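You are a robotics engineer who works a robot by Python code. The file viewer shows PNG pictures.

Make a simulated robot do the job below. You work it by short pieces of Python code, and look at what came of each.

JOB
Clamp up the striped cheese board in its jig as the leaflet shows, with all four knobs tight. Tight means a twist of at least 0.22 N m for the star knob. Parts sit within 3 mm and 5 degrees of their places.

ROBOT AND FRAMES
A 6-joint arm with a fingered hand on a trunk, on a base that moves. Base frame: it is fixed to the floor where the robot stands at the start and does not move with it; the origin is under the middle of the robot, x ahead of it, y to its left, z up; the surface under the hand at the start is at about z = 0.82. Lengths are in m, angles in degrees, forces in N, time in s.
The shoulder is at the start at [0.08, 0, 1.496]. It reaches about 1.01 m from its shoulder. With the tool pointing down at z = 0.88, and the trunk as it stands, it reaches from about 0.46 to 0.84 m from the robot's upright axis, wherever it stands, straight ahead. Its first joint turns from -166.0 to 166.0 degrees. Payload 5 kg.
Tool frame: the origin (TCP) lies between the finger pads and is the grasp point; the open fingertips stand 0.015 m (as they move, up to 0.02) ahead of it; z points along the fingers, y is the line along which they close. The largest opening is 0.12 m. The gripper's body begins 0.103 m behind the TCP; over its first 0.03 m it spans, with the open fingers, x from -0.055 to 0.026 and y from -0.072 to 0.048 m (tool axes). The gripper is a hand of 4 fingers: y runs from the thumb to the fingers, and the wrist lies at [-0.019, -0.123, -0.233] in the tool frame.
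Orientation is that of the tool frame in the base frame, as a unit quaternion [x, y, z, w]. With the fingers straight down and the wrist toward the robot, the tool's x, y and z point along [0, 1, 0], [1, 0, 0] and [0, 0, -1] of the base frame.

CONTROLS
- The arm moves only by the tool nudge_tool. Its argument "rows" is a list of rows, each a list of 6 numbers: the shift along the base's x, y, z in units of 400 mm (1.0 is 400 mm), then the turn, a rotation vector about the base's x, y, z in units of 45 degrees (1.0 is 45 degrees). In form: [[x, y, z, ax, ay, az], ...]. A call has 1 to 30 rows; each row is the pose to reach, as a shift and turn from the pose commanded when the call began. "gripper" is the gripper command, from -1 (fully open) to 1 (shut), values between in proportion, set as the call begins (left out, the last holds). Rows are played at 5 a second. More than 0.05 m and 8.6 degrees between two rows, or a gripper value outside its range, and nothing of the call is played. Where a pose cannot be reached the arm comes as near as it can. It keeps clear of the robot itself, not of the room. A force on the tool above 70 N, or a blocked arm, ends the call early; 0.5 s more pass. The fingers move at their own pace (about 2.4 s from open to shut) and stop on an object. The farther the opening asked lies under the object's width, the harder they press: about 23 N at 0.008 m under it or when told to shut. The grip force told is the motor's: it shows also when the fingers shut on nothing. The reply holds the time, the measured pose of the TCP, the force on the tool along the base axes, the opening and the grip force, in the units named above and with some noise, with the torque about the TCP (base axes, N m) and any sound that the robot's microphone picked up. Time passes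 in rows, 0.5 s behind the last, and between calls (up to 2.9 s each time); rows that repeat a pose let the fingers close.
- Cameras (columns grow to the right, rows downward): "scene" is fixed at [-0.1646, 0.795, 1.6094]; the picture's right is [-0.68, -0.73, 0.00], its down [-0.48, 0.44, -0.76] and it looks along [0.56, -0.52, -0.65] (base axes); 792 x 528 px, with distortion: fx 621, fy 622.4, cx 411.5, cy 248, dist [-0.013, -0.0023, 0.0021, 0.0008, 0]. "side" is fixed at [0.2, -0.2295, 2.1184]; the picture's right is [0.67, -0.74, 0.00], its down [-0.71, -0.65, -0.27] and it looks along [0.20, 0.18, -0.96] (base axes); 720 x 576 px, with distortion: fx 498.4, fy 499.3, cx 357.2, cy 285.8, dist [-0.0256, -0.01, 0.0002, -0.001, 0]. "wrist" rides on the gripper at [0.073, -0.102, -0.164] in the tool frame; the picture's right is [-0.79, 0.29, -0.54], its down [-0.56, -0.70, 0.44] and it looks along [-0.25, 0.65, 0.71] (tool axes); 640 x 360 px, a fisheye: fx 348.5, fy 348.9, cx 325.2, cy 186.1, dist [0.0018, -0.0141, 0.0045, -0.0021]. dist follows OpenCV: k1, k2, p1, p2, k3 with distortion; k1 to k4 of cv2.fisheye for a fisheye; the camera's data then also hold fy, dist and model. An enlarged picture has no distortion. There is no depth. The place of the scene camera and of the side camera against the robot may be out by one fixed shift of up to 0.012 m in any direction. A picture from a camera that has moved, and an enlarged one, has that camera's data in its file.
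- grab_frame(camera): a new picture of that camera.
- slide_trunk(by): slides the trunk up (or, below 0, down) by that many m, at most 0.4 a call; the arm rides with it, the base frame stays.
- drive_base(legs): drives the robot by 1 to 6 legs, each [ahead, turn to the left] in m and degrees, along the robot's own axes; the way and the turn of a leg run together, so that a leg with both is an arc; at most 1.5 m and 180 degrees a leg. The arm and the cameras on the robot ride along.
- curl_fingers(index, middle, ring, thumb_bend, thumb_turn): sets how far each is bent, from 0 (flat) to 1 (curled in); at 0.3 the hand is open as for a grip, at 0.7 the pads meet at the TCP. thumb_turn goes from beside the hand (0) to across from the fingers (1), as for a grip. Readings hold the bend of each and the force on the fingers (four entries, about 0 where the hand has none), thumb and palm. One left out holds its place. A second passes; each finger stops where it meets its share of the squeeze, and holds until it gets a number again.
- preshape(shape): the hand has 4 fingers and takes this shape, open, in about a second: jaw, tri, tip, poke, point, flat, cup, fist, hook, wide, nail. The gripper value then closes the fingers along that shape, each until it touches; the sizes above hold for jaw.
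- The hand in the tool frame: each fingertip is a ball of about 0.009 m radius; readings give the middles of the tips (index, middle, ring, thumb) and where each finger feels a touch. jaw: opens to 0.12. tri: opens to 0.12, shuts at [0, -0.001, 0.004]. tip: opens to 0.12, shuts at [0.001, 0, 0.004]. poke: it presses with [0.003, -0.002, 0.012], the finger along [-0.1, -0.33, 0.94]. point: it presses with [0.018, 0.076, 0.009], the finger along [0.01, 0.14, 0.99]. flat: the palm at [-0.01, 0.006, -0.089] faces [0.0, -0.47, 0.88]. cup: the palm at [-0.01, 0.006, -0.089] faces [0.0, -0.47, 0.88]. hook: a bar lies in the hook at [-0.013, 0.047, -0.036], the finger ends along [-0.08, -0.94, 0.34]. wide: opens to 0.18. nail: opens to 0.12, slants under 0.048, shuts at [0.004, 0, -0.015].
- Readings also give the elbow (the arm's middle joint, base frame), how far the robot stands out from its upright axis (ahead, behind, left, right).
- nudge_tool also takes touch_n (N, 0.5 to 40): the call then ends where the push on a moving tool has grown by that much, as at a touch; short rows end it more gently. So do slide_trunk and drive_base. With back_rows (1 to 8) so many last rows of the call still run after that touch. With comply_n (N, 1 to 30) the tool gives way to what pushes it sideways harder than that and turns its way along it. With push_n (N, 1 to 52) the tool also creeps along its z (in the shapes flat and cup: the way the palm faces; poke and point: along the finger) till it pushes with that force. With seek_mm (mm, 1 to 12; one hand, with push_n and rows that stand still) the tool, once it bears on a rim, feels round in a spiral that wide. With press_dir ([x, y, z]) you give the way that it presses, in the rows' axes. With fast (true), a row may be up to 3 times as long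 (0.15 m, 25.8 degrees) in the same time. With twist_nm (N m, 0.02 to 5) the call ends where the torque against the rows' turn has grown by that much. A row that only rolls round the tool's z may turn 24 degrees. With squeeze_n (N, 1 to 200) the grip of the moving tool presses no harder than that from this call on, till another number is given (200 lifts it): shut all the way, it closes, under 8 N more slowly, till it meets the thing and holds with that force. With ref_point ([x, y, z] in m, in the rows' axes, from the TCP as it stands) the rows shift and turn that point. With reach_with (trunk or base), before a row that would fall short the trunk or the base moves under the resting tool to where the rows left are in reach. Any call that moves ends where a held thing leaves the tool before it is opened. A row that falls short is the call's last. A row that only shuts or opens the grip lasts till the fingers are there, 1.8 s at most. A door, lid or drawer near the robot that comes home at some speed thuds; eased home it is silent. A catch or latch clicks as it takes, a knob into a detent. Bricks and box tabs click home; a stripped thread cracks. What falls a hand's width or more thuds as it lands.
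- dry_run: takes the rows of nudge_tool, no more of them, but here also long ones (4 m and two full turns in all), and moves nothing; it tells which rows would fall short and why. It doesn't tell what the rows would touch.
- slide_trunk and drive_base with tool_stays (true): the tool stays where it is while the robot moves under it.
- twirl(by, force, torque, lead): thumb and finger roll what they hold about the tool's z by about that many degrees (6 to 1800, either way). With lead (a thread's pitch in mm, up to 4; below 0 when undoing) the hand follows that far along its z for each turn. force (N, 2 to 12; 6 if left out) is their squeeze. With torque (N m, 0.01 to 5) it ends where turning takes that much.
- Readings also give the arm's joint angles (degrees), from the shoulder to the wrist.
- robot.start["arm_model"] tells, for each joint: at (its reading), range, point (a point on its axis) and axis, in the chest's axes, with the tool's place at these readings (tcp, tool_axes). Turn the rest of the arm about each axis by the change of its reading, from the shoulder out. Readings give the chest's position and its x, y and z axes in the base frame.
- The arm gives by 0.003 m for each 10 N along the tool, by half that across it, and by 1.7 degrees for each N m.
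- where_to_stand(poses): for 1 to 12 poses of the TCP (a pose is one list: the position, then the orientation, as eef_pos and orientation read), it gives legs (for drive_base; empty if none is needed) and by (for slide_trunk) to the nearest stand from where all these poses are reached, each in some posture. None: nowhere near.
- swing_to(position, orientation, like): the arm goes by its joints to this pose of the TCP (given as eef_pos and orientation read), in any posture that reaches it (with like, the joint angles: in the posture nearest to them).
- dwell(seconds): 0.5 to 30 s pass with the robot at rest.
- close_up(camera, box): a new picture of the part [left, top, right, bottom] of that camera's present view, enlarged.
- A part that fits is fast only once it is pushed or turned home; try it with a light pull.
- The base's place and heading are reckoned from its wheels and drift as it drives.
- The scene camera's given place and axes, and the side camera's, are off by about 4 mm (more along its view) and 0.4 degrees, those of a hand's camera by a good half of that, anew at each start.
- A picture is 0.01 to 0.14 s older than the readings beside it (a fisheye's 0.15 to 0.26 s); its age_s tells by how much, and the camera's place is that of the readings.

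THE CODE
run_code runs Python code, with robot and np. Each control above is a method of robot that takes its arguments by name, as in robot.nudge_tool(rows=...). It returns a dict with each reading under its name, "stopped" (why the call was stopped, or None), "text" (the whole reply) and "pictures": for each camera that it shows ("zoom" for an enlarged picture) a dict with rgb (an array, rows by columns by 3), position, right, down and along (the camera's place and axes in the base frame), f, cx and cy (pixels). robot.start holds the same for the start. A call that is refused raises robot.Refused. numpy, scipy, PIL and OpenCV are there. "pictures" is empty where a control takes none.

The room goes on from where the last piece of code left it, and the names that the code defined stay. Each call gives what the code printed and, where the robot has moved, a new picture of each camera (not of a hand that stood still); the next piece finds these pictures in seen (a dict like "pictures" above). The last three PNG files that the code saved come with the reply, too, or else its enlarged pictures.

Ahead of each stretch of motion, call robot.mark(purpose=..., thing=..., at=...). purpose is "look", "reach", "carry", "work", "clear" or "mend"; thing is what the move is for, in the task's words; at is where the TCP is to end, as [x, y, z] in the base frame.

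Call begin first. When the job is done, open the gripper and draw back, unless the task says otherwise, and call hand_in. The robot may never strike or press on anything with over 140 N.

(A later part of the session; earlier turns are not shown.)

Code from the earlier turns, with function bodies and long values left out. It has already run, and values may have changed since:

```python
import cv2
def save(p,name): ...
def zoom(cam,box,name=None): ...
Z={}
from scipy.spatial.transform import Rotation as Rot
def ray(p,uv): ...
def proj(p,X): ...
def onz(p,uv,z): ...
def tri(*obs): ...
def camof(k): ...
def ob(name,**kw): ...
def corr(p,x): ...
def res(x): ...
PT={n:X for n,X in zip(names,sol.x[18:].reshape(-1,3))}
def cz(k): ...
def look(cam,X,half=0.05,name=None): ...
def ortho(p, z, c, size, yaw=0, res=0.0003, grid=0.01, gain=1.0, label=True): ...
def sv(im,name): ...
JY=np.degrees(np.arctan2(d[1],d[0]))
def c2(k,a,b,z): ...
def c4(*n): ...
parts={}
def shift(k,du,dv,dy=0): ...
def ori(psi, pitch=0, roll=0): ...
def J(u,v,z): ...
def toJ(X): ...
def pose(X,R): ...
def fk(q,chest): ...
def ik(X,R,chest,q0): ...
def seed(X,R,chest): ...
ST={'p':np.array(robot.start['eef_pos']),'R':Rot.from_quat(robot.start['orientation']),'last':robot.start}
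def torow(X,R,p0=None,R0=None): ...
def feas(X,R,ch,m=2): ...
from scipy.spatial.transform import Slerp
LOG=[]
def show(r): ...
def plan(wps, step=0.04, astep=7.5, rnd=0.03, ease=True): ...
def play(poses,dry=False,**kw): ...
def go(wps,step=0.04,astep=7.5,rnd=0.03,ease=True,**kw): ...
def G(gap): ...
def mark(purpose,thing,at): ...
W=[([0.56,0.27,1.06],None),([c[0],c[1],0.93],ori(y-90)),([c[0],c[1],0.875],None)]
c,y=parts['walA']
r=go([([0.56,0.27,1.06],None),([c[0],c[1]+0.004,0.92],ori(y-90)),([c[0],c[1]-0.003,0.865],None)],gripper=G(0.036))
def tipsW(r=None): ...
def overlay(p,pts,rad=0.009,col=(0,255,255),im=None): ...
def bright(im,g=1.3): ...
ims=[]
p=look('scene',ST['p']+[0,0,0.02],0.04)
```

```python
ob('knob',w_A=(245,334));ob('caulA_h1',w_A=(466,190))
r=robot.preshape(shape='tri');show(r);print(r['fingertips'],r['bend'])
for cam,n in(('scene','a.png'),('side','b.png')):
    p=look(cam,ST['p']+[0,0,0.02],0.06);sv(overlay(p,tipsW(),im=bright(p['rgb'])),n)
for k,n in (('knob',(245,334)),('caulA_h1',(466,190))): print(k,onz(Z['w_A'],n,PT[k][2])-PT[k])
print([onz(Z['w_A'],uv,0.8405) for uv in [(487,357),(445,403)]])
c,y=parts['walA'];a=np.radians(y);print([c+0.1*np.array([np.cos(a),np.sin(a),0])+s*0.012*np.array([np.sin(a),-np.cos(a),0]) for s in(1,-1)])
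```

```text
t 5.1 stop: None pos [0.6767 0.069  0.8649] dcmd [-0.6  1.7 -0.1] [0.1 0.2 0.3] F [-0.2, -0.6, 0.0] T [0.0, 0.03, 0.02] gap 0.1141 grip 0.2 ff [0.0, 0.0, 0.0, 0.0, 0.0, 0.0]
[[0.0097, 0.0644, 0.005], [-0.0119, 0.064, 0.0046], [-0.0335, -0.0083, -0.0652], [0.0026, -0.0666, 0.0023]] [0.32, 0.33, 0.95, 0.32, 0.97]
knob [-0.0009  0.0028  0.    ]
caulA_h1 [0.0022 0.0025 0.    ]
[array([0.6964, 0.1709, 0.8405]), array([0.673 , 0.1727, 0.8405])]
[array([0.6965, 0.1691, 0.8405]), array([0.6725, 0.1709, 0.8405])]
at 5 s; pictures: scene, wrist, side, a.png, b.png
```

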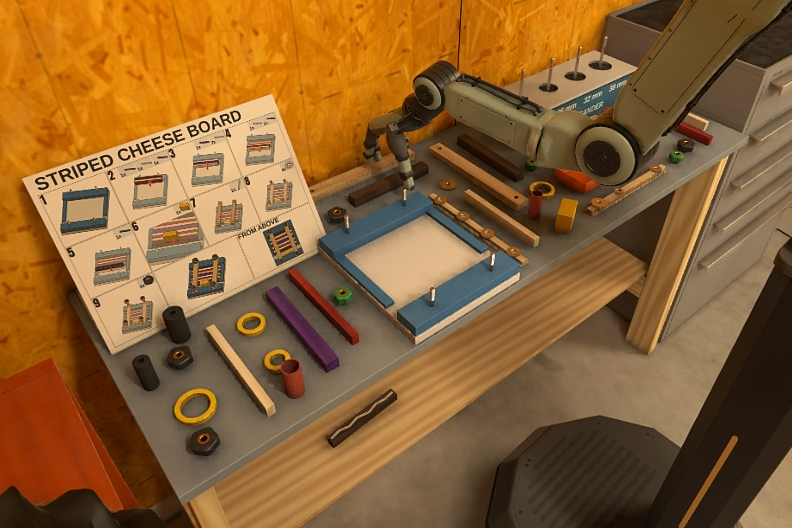

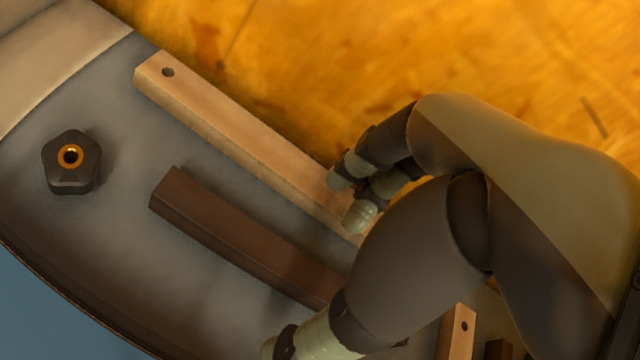

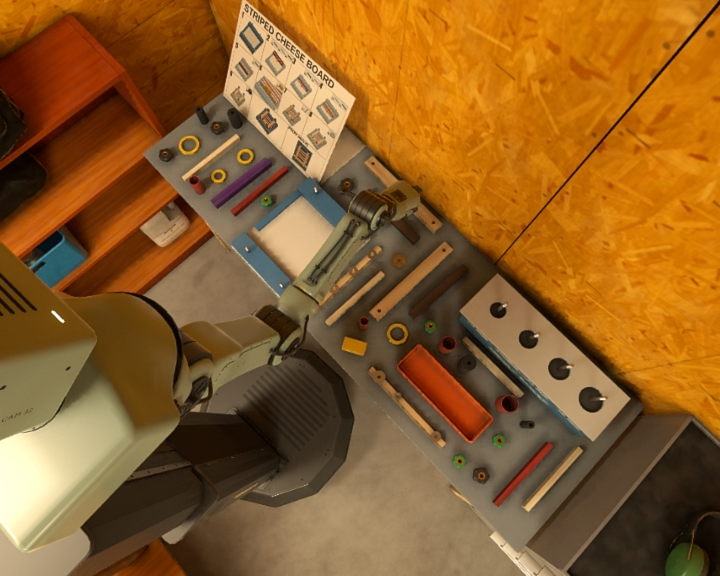

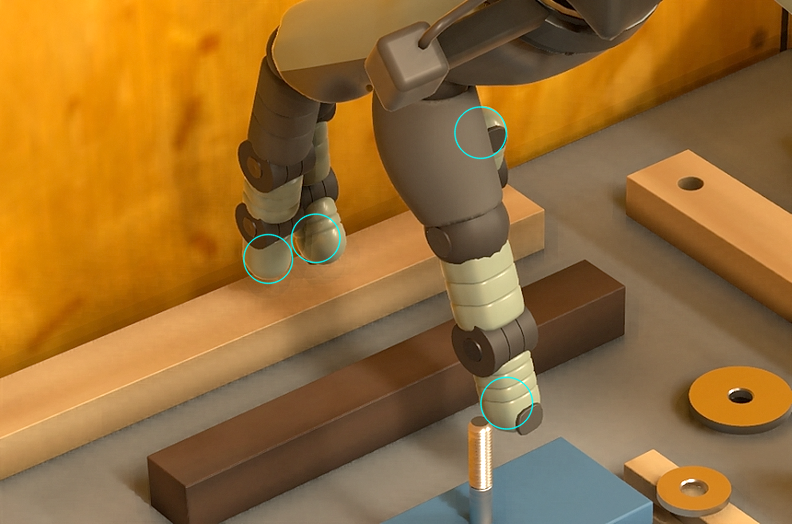

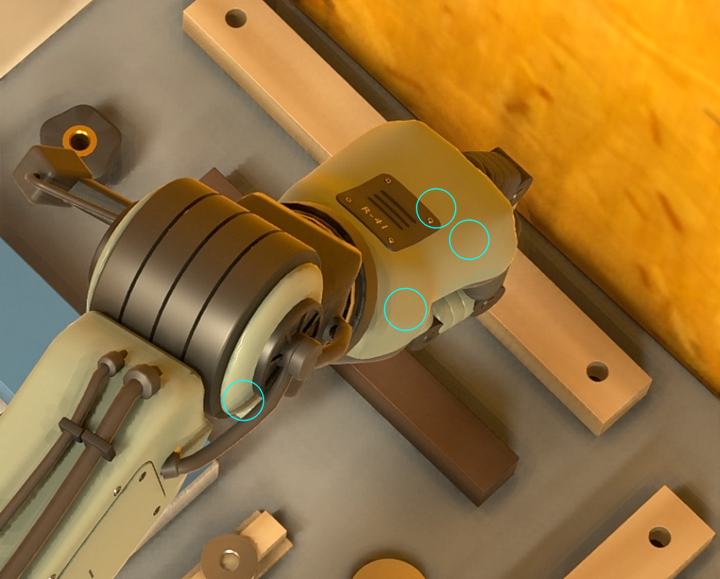

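```python
c,y=parts['walA']
mark('reach','first dark strip',[c[0],c[1],0.839])
p0=ST['p'].copy();p1=np.array([c[0],c[1]-0.001,0.843])
r=play([(p0+(p1-p0)*f,ST['R']) for f in(0.02,0.06,0.15,0.3,0.5,0.75,1)],gripper=G(0.038))
print(r['fingertips'],r['bend'],tipsW())
p=look('scene',ST['p']+[0,0,0.02],0.06);sv(overlay(p,tipsW(),im=bright(p['rgb'])),'a.png')
p=zoom('wrist',[220,160,420,360]);sv(overlay(p,tipsW(),im=bright(p['rgb'])),'b.png')
```

```text
t 8.2 stop: None pos [0.6775 0.0694 0.8429] dcmd [ 0.2  0.1 -0.1] [0.1 0.2 0.3] F [-0.4, -0.8, 0.3] T [0.0, 0.0, -0.03] gap 0.0359 grip 0.1 ff [0.0, 0.1, 0.0, 0.0, 0.0, 0.1]
    {"joints allow a turn about the tool's z of": [90.0, -90.0]}
[[0.011, 0.0282, 0.0043], [-0.0109, 0.0276, 0.0051], [-0.0332, -0.0082, -0.0666], [0.0004, -0.0292, 0.0043]] [0.57, 0.58, 0.95, 0.59, 1.0] [[0.7064 0.0785 0.8385]
 [0.7043 0.0567 0.8377]
 [0.6673 0.0367 0.9095]
 [0.6484 0.0718 0.8387]]
at 8 s; pictures: scene, wrist, side, a.png, b.png
```

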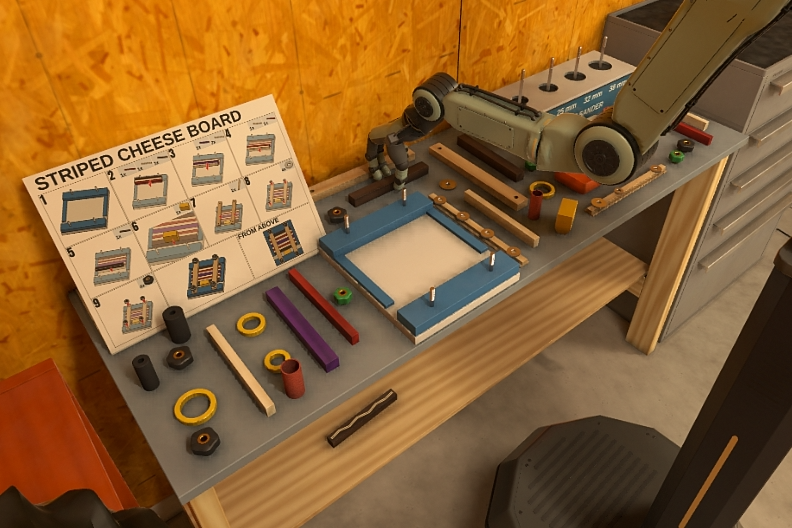

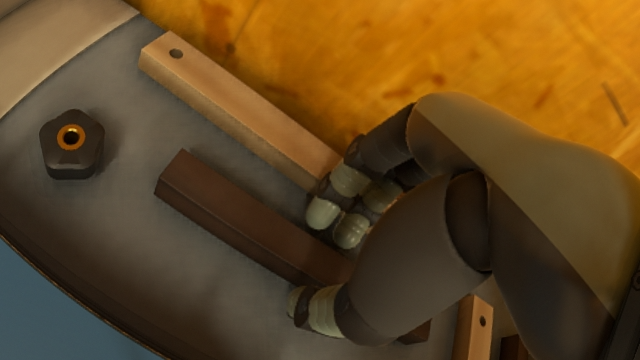

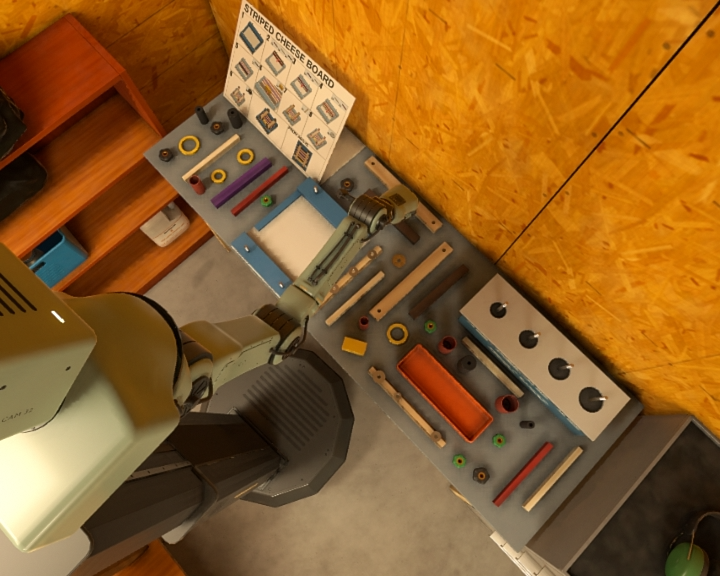

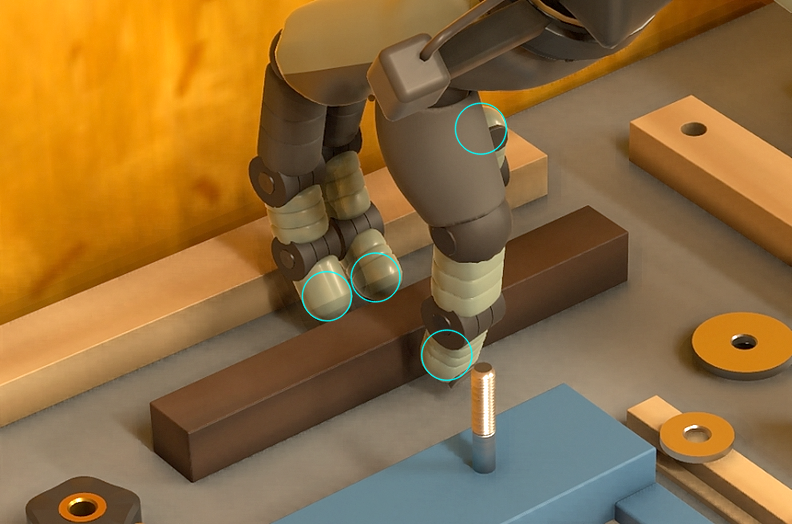

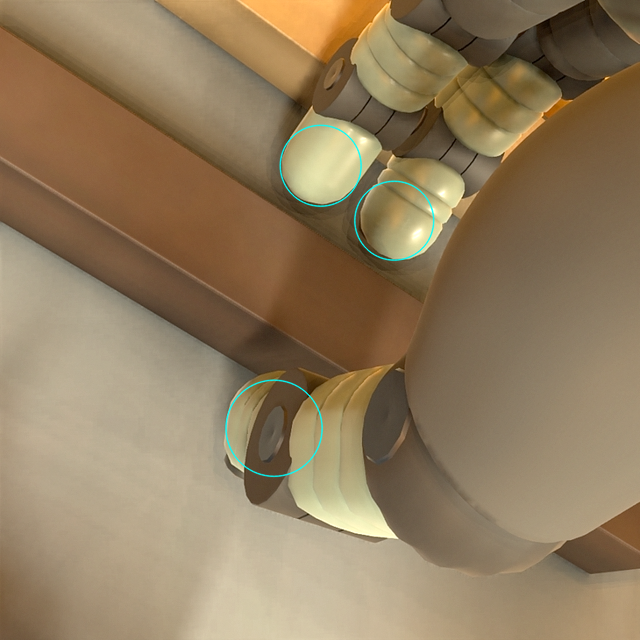

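```python
p1=np.array([c[0],c[1]-0.001,0.8385])
r=play([(p1,ST['R'])]*3,gripper=1,squeeze_n=12)
print(r['fingertips'])
if 0.018<r['finger_gap']<0.027:
    tgt=J(52,0,0.866)
    mark('carry','first dark strip',J(56,0,0.854))
    r=go([(p1+[0,0,0.10],None),(J(52,0,0.94),ori(JY)),(tgt,None)],step=0.035)
    print(r['fingertips'])
    ims=[ortho(look(cam,J(52,0,0.866),0.13),0.868,J(52,0,0),(0.12,0.26),JY,res=0.00025,gain=1.3) for cam in('side','scene')]
    sv(np.vstack(ims),'a.png')
    p=look('scene',ST['p']+[0,0,0.02],0.08);sv(overlay(p,tipsW(),im=bright(p['rgb'])),'b.png')
```

```text
t 9.3 stop: None pos [0.6756 0.0698 0.8387] dcmd [-1.7  0.5  0.2] [0.1 0.2 0.3] F [0.2, -0.1, 0.2] T [0.02, -0.02, -0.01] gap 0.0208 grip 12.1 ff [1.3, 1.8, 0.1, 0.0, 3.1, 0.0]
    {'mean force': [-0.05, -0.13, -0.01], 'touch': [[0.011, 0.012, 0.005], [-0.0122, 0.0113, 0.0053], None, [0.0003, -0.0122, 0.0039]], "joints allow a turn about the tool's z of": [90.0, -90.0]}
[[0.0108, 0.0198, 0.0046], [-0.0104, 0.0205, 0.0048], [-0.0332, -0.0082, -0.0666], [-0.0006, -0.0201, 0.0034]]
t 12.3 stop: None pos [0.5043 0.1992 0.8645] dcmd [-0.5  0.8 -1.5] [-0.1  0.1  0.2] F [0.6, 0.9, -0.9] T [0.02, -0.01, 0.02] gap 0.0193 grip 11.6 ff [5.6, 5.3, 0.0, 0.1, 11.0, 0.0]
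    {'touch': [[0.0108, 0.0128, 0.0049], [-0.0118, 0.0125, 0.0049], None, [0.0, -0.0109, 0.0039]], "joints allow a turn about the tool's z of": [90.0, -170.0]}
[[0.0108, 0.0198, 0.0046], [-0.0122, 0.0195, 0.0048], [-0.0327, -0.0046, -0.0771], [0.0002, -0.018, 0.0032]]
at 12 s; pictures: scene, wrist, side, a.png, b.png
```

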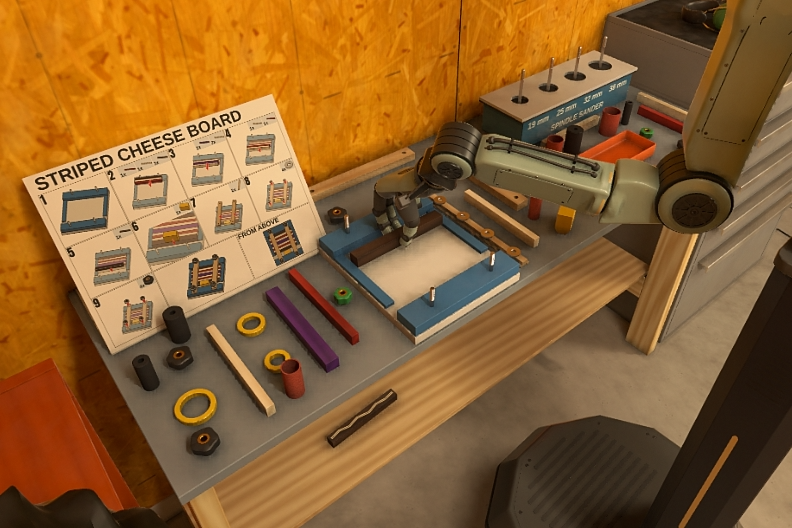

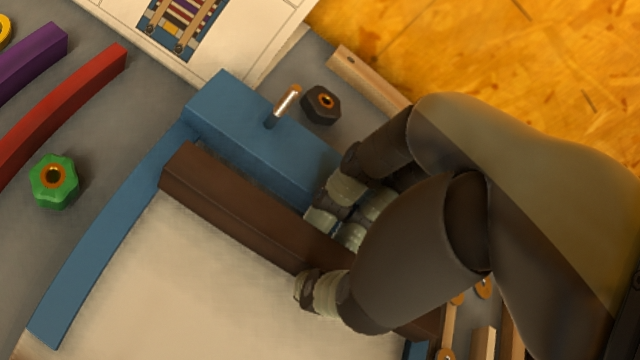

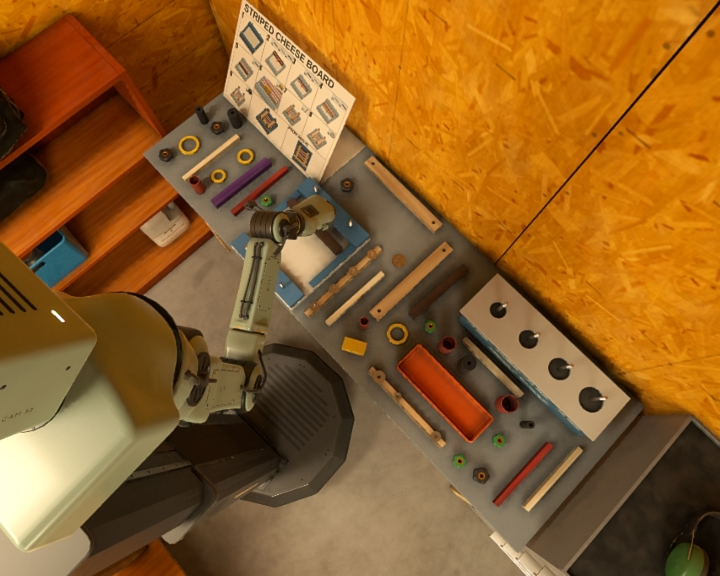

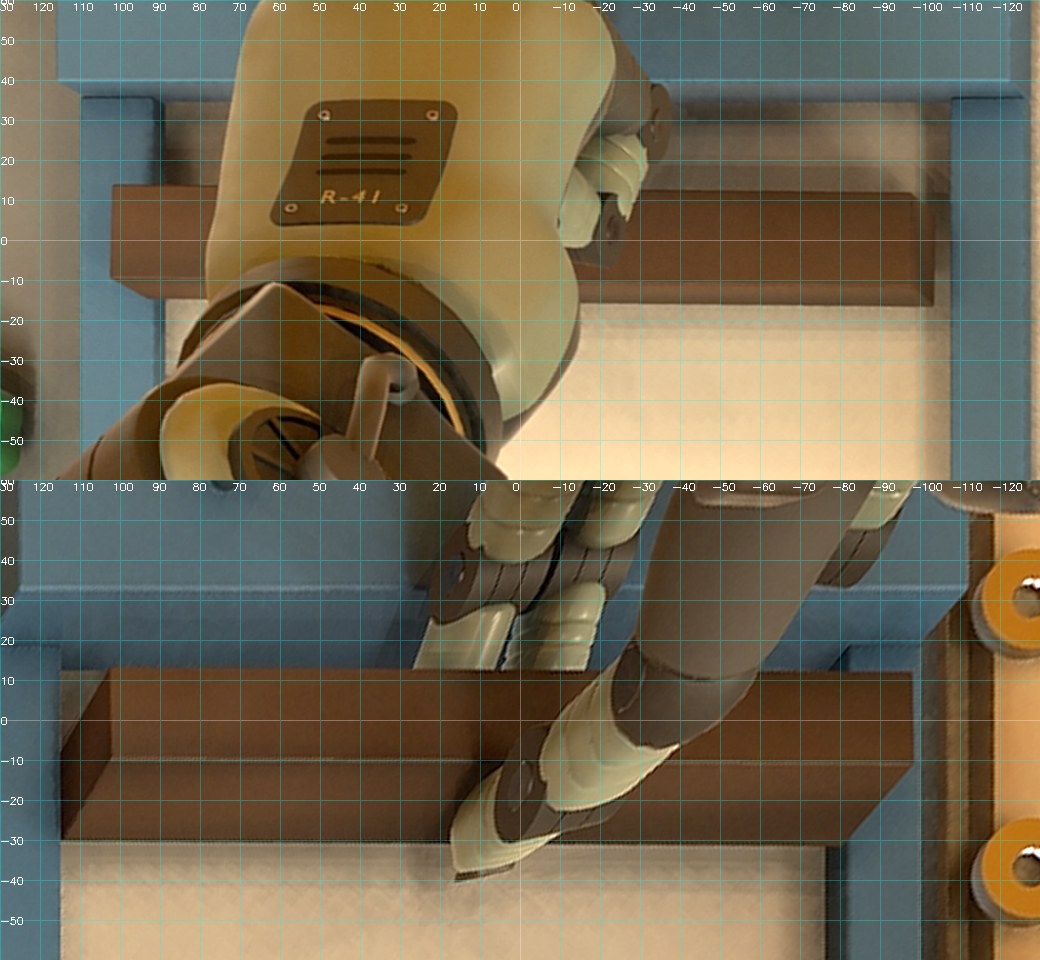

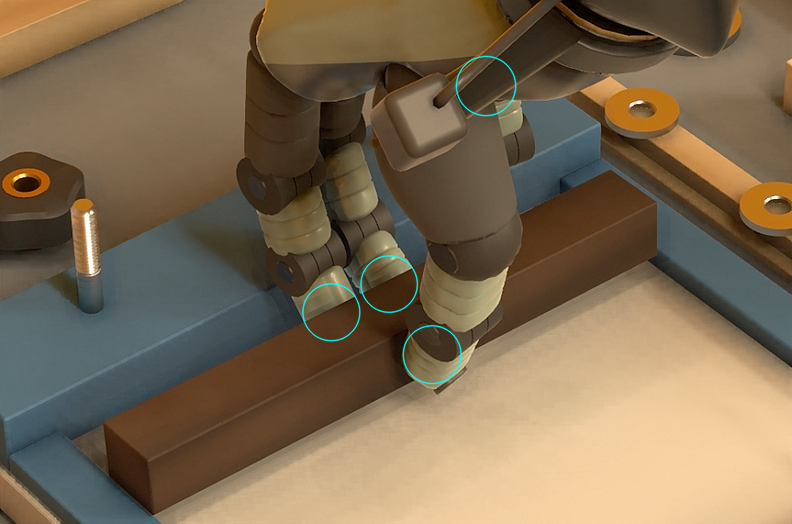

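```python
ims=[ortho(cz(k),0.842,J(0,0,0),(0.1,0.26),JY,res=0.00025,gain=1.3) for k in('s_jig','c_jig')]
sv(np.vstack(ims),'a.png')
Z['w_B']=zoom('wrist',[20,0,380,230],'b.png')
p=look('scene',[0.56,-0.4,0.87],0.14,'c.png');Z['c_rack']=p
```

```text
at 12 s; pictures: a.png, b.png, c.png
```

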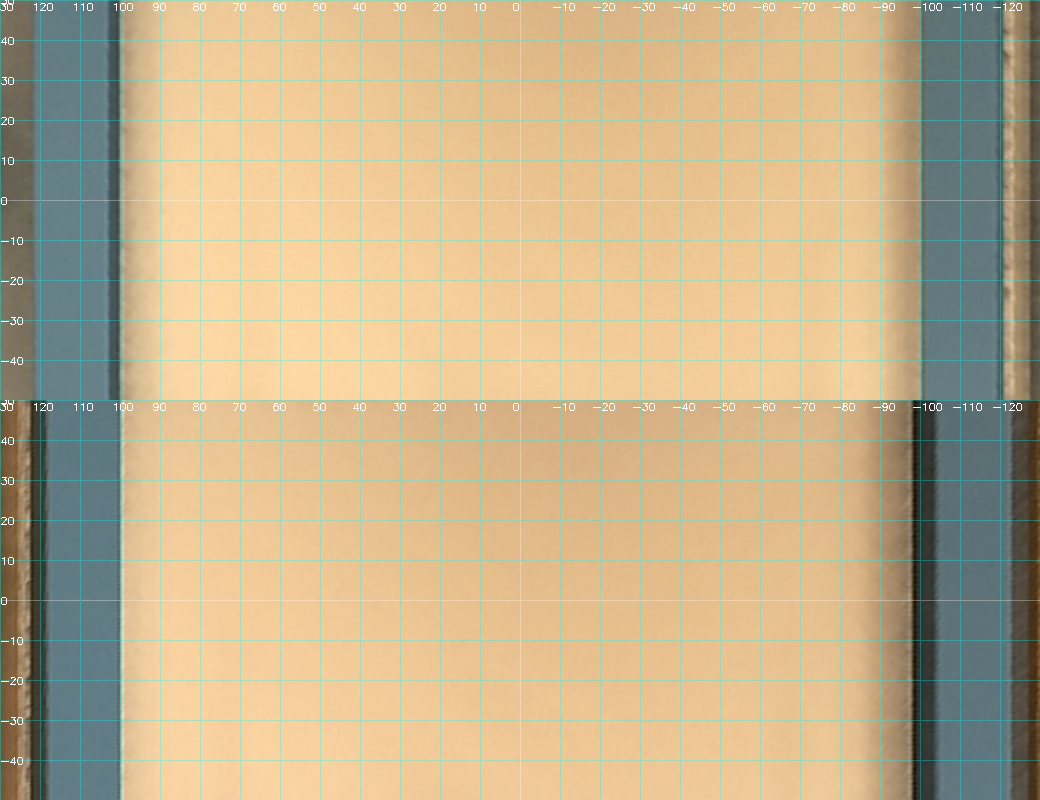

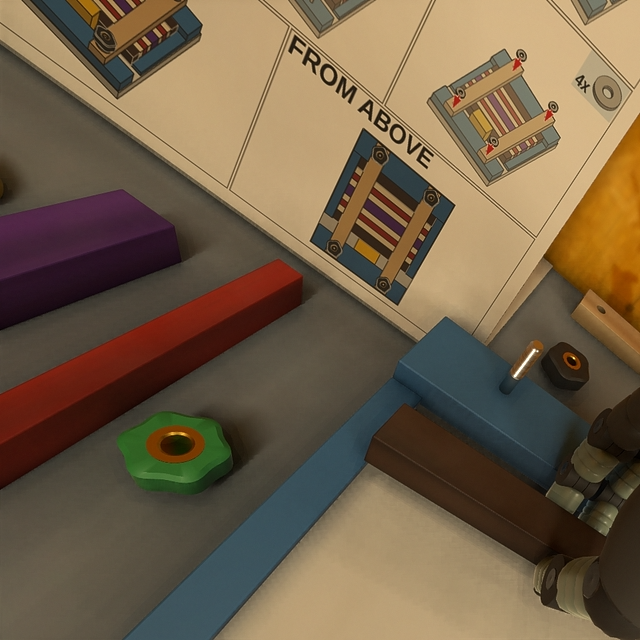

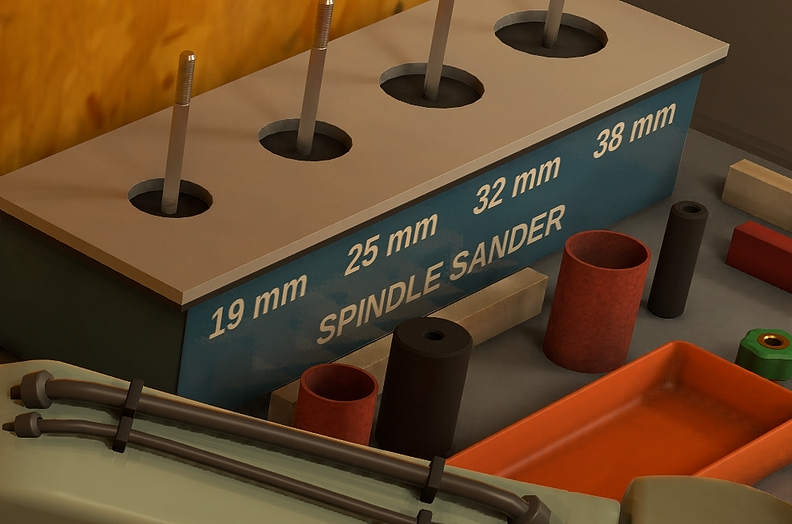

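```python
ob('green',w_B=(175,444));ob('knob',w_B=(571,360));ob('studFL',w_B=(538,345));ob('farL_back',w_B=(446,317));ob('farL_front',w_B=(397,363));ob('red_a',w_B=(279,259));ob('red_b',w_B=(303,277));ob('pur_a',w_B=(123,189));ob('pur_b',w_B=(175,227));ob('caulA_h1',w_B=(602,311))
R1=ori(JY+0.4)
r=go([(J(55,-1.8,0.8645),R1),(J(55,-1.8,0.852),R1)],step=0.004,ease=False,touch_n=3)
print(r['text'])
```

```text
t 13.5 stop: stopped in row 4: the force on the tool changed by as much as was asked; the commanded pose now lies on the row's line, as far along as the tool got pos [0.507  0.1967 0.8637] dcmd [0. 0. 0.] [-0.1 -0.1 -0.2] F [1.0, -0.3, 1.2] T [-0.02, -0.05, 0.03] gap 0.0192 grip 12.0 ff [5.5, 7.2, 0.1, 0.1, 11.6, 0.0]
    {'touch': [[0.0112, 0.013, 0.0051], [-0.0124, 0.0129, 0.0034], None, [-0.0002, -0.0112, 0.0036]], "joints allow a turn about the tool's z of": [90.0, -170.0], 'stopped in row 4': "the force on the tool changed by as much as was asked; the commanded pose now lies on the row's line, as far along as the tool got"}
time: 13.5
eef_pos: [0.507, 0.1967, 0.8637]
orientation: [0.731, 0.682, 0.0, 0.001]
contact_force: [1.0, -0.3, 1.2]
wrist_torque: [-0.02, -0.05, 0.03]
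finger_gap: 0.0192
grasp_force: 12.0
shape: tri
bend: [0.63, 0.63, 1.0, 0.64, 1.0]
finger forces: [5.5, 7.2, 0.1, 0.1, 11.6, 0.0]
fingertips: [[0.0108, 0.0198, 0.0046], [-0.012, 0.0183, 0.0035], [-0.0327, -0.0046, -0.0771], [0.0002, -0.018, 0.0032]]
touch: [[0.0112, 0.013, 0.0051], [-0.0124, 0.0129, 0.0034], -, [-0.0002, -0.0112, 0.0036]]
joint angles: [-31.7, -3.5, 0.0, 101.4, -22.4, -68.0, 38.6]
elbow: [0.0876, 0.0071, 1.0876]
joints allow a turn about the tool's z of: [90.0, -170.0]
trunk travel left (down, up): [-0.775, 0.065]
robot x, y, heading: [0.0016, -0.0017, 0.1]
stands out: [0.573, 0.296, 0.338, 0.338]
chest position: [-0.0003, -0.0006, 1.4943]
chest axes: [[1.0, 0.0, 0.0002], [0.0, 1.0, 0.0], [-0.0002, 0.0, 1.0]]
stopped in row 4: the force on the tool changed by as much as was asked; the commanded pose now lies on the row's line, as far along as the tool got
at 13 s; pictures: scene, wrist, side
```

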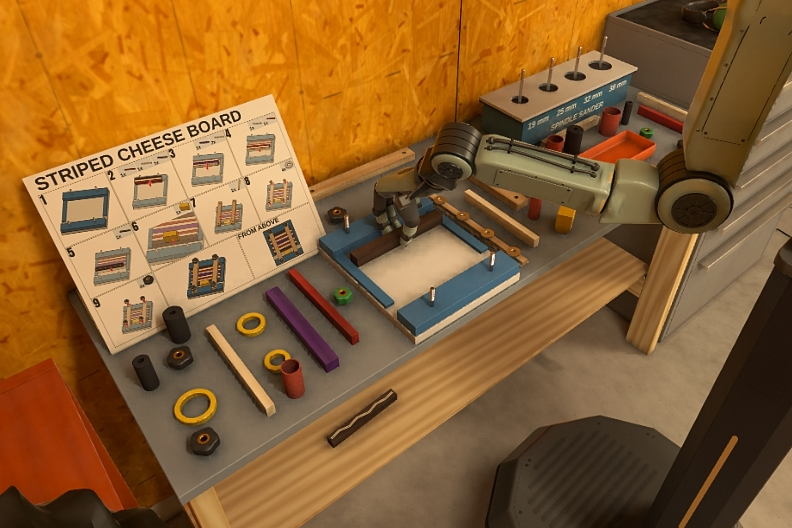

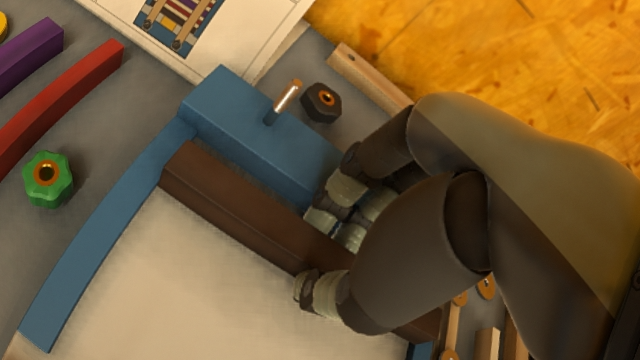

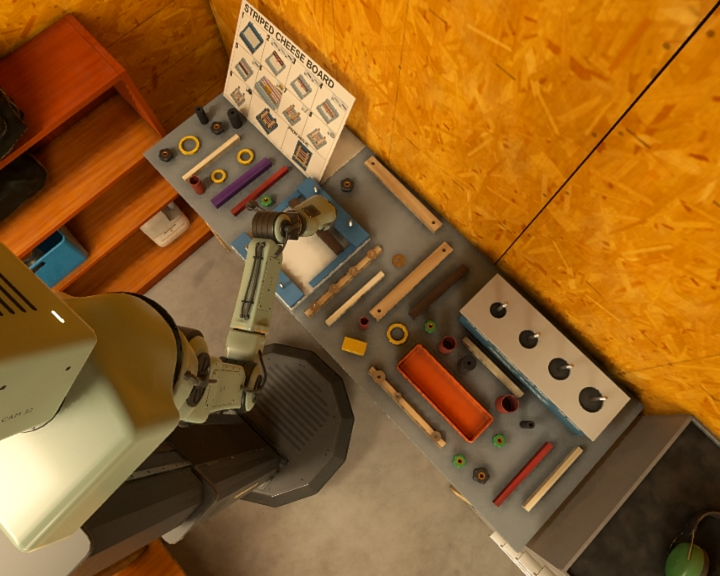

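```python
ims=[]
for v in(100,-100):
    ims.append(np.hstack([cv2.resize(bright(look(cam,J(55,v,0.85),0.02)['rgb'])[110:410,200:560],None,fx=1.6,fy=1.6,interpolation=cv2.INTER_CUBIC) for cam in('scene','side')]))
sv(np.vstack(ims),'a.png')
sv(np.hstack([bright(zoom('wrist',b)['rgb']) for b in([130,110,230,210],[280,160,400,280])]),'b.png')
ims=[ortho(look(cam,J(52,0,0.866),0.13),0.866,J(52,0,0),(0.12,0.26),JY,res=0.00025,gain=1.3) for cam in('side','scene')]
sv(np.vstack(ims),'c.png')
```

```text
at 13 s; pictures: a.png, b.png, c.png
```

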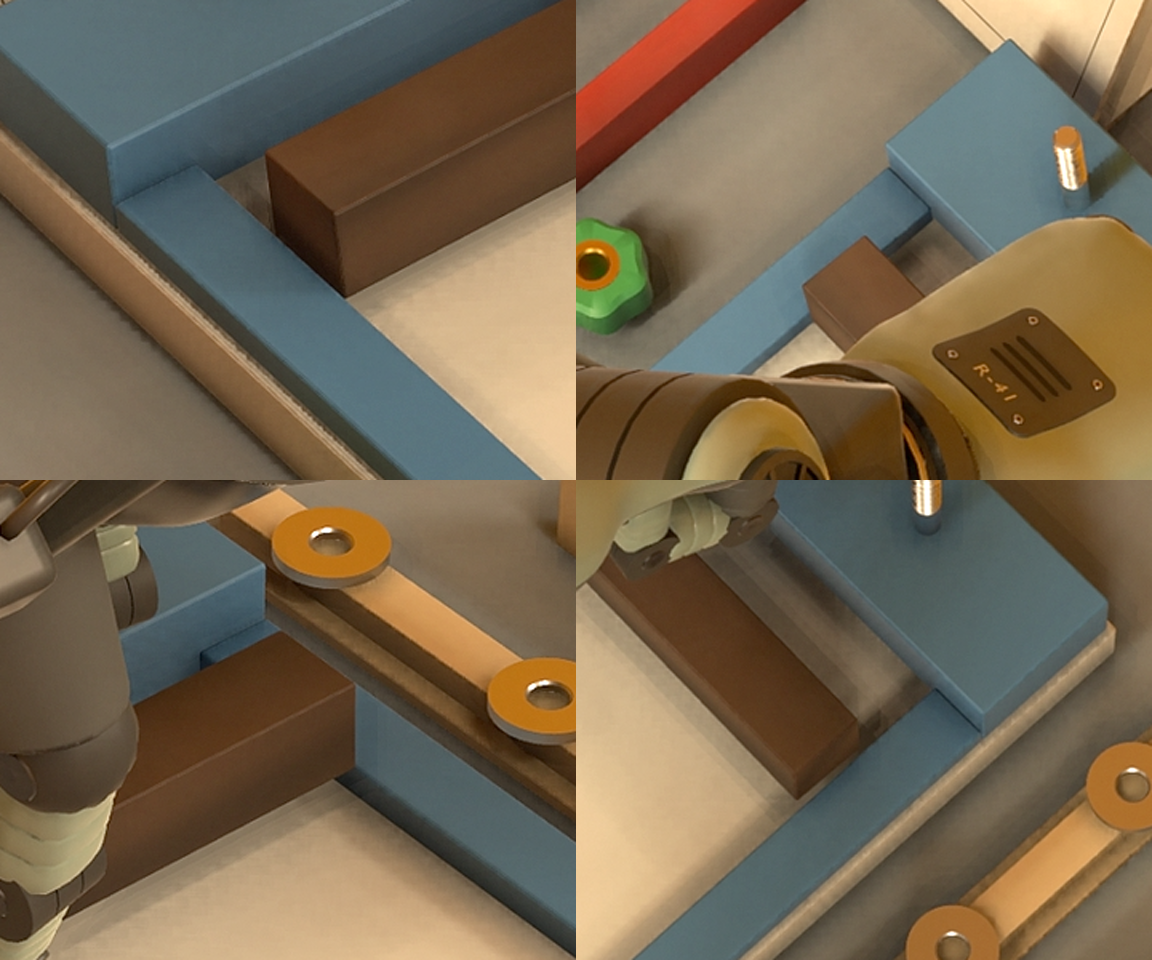

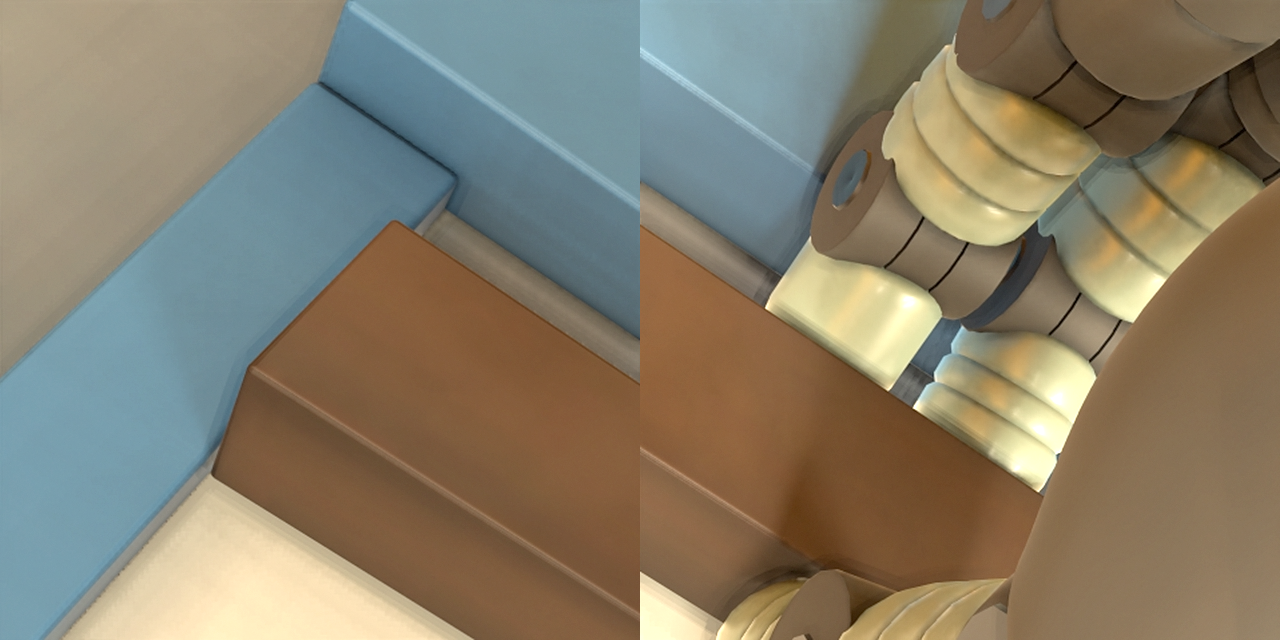

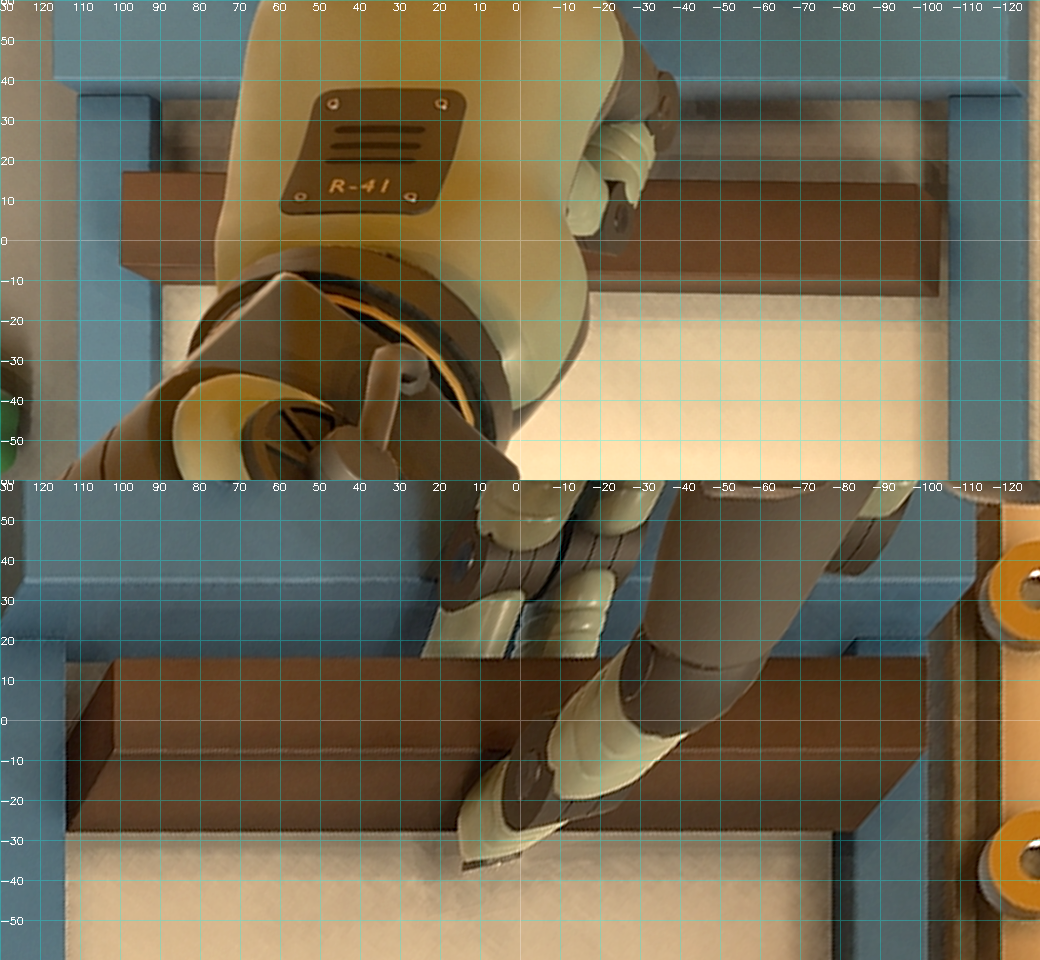

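```python
p0=ST['p'].copy();ev=J(0,1,0)-J(0,0,0);eu=J(1,0,0)-J(0,0,0);ez=np.array([0,0,0.001])
r=play([(p0+ev*0.3-ez*k,ST['R']) for k in(1.5,3,4.5,6,7.5,9,10.5,12)],touch_n=4)
print(r['fingertips'])
ims=[ortho(look(cam,J(52,0,0.866),0.13),0.8585,J(52,0,0),(0.12,0.26),JY,res=0.00025,gain=1.3) for cam in('side','scene')]
sv(np.vstack(ims),'c.png')
```

```text
t 14.8 stop: stopped in row 4: the force on the tool changed by as much as was asked; the commanded pose now lies on the row's line, as far along as the tool got pos [0.5071 0.1967 0.8636] dcmd [0. 0. 0.] [-0.1 -0.2 -0.3] F [1.3, -0.4, 0.5] T [-0.02, -0.07, -0.02] gap 0.0186 grip 12.5 ff [5.1, 7.9, 0.0, 0.0, 11.2, 0.0]
    {'touch': [[0.011, 0.0125, 0.0051], [-0.012, 0.012, 0.0039], None, [0.0004, -0.011, 0.0037]], "joints allow a turn about the tool's z of": [90.0, -170.0], 'stopped in row 4': "the force on the tool changed by as much as was asked; the commanded pose now lies on the row's line, as far along as the tool got"}
[[0.0109, 0.0185, 0.0046], [-0.012, 0.0183, 0.0035], [-0.0327, -0.0046, -0.0771], [-0.0001, -0.0192, 0.004]]
at 15 s; pictures: scene, wrist, side, c.png
```

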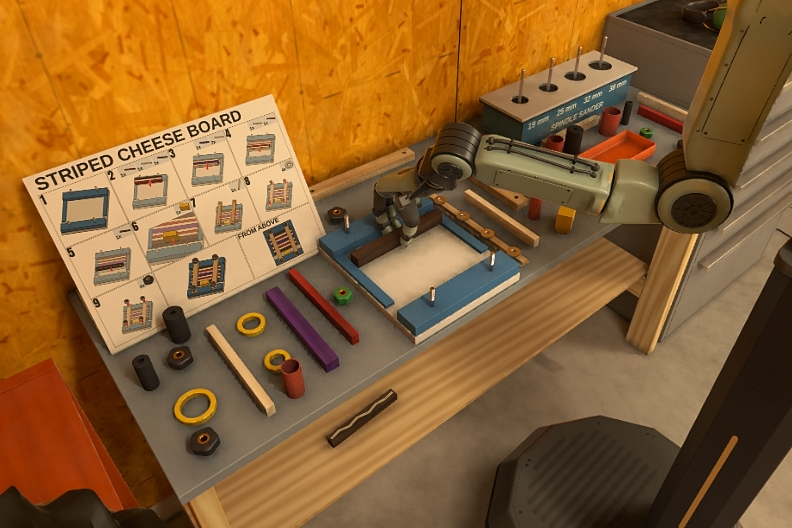

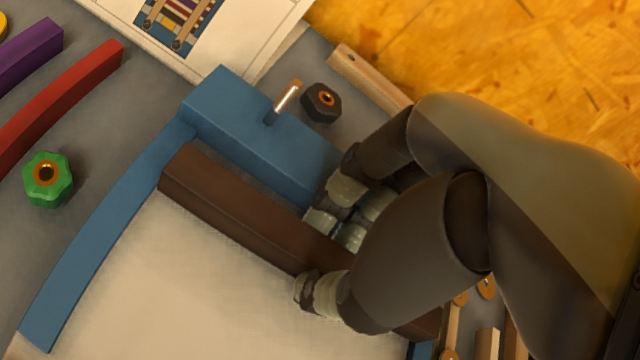

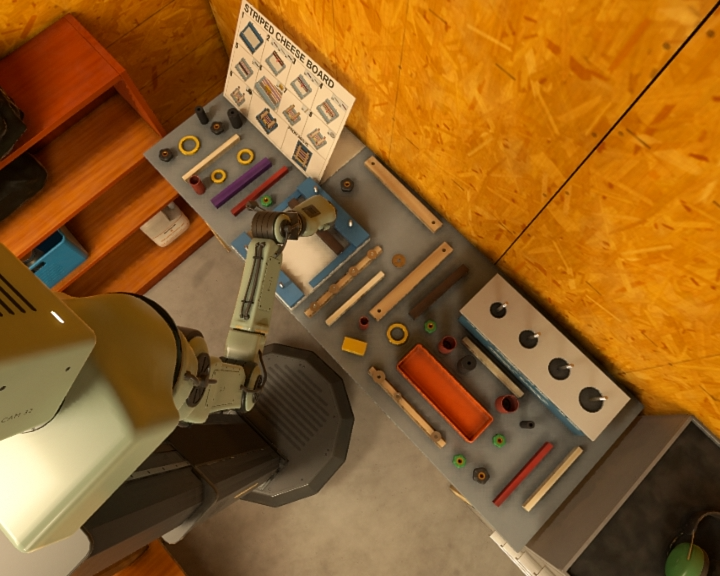

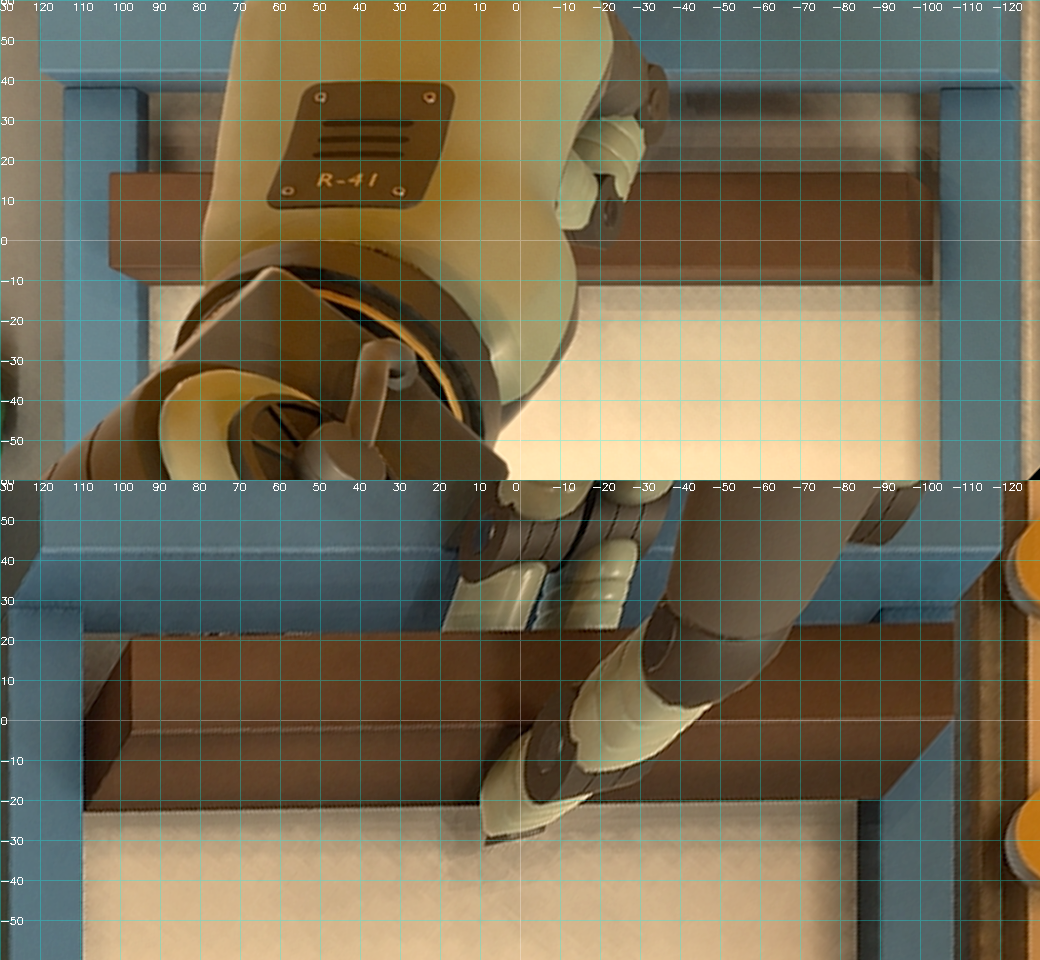

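```python
pw=zoom('wrist',[290,165,390,265]);ps=look('scene',J(75,0,0.87),0.02)
def drawJ(p,im,pts,col=(0,255,0)):
    uv=proj(p,np.array([J(*q) for q in pts]));cv2.polylines(im,[np.round(uv*16).astype(np.int32)],False,col,1,cv2.LINE_AA,4);return im
for p,n in((pw,'a.png'),(ps,'b.png')):
    im=overlay(p,tipsW()[[0,1,3]],im=bright(p['rgb']))
    drawJ(p,im,[(95,60,0.8575),(95,-60,0.8575)]);drawJ(p,im,[(95,60,0.838),(95,-60,0.838)],(255,0,0))
    sv(cv2.resize(im,None,fx=1.5,fy=1.5,interpolation=cv2.INTER_CUBIC),n)
print(toJ(tipsW()),tipsW()[:,2])
```

```text
[[ 72.8805   9.4283]
 [ 72.7054 -13.4705]
 [ 49.4866 -34.0988]
 [ 35.1925  -1.6198]] [0.8591 0.8602 0.9407 0.8595]
at 15 s; pictures: a.png, b.png
```

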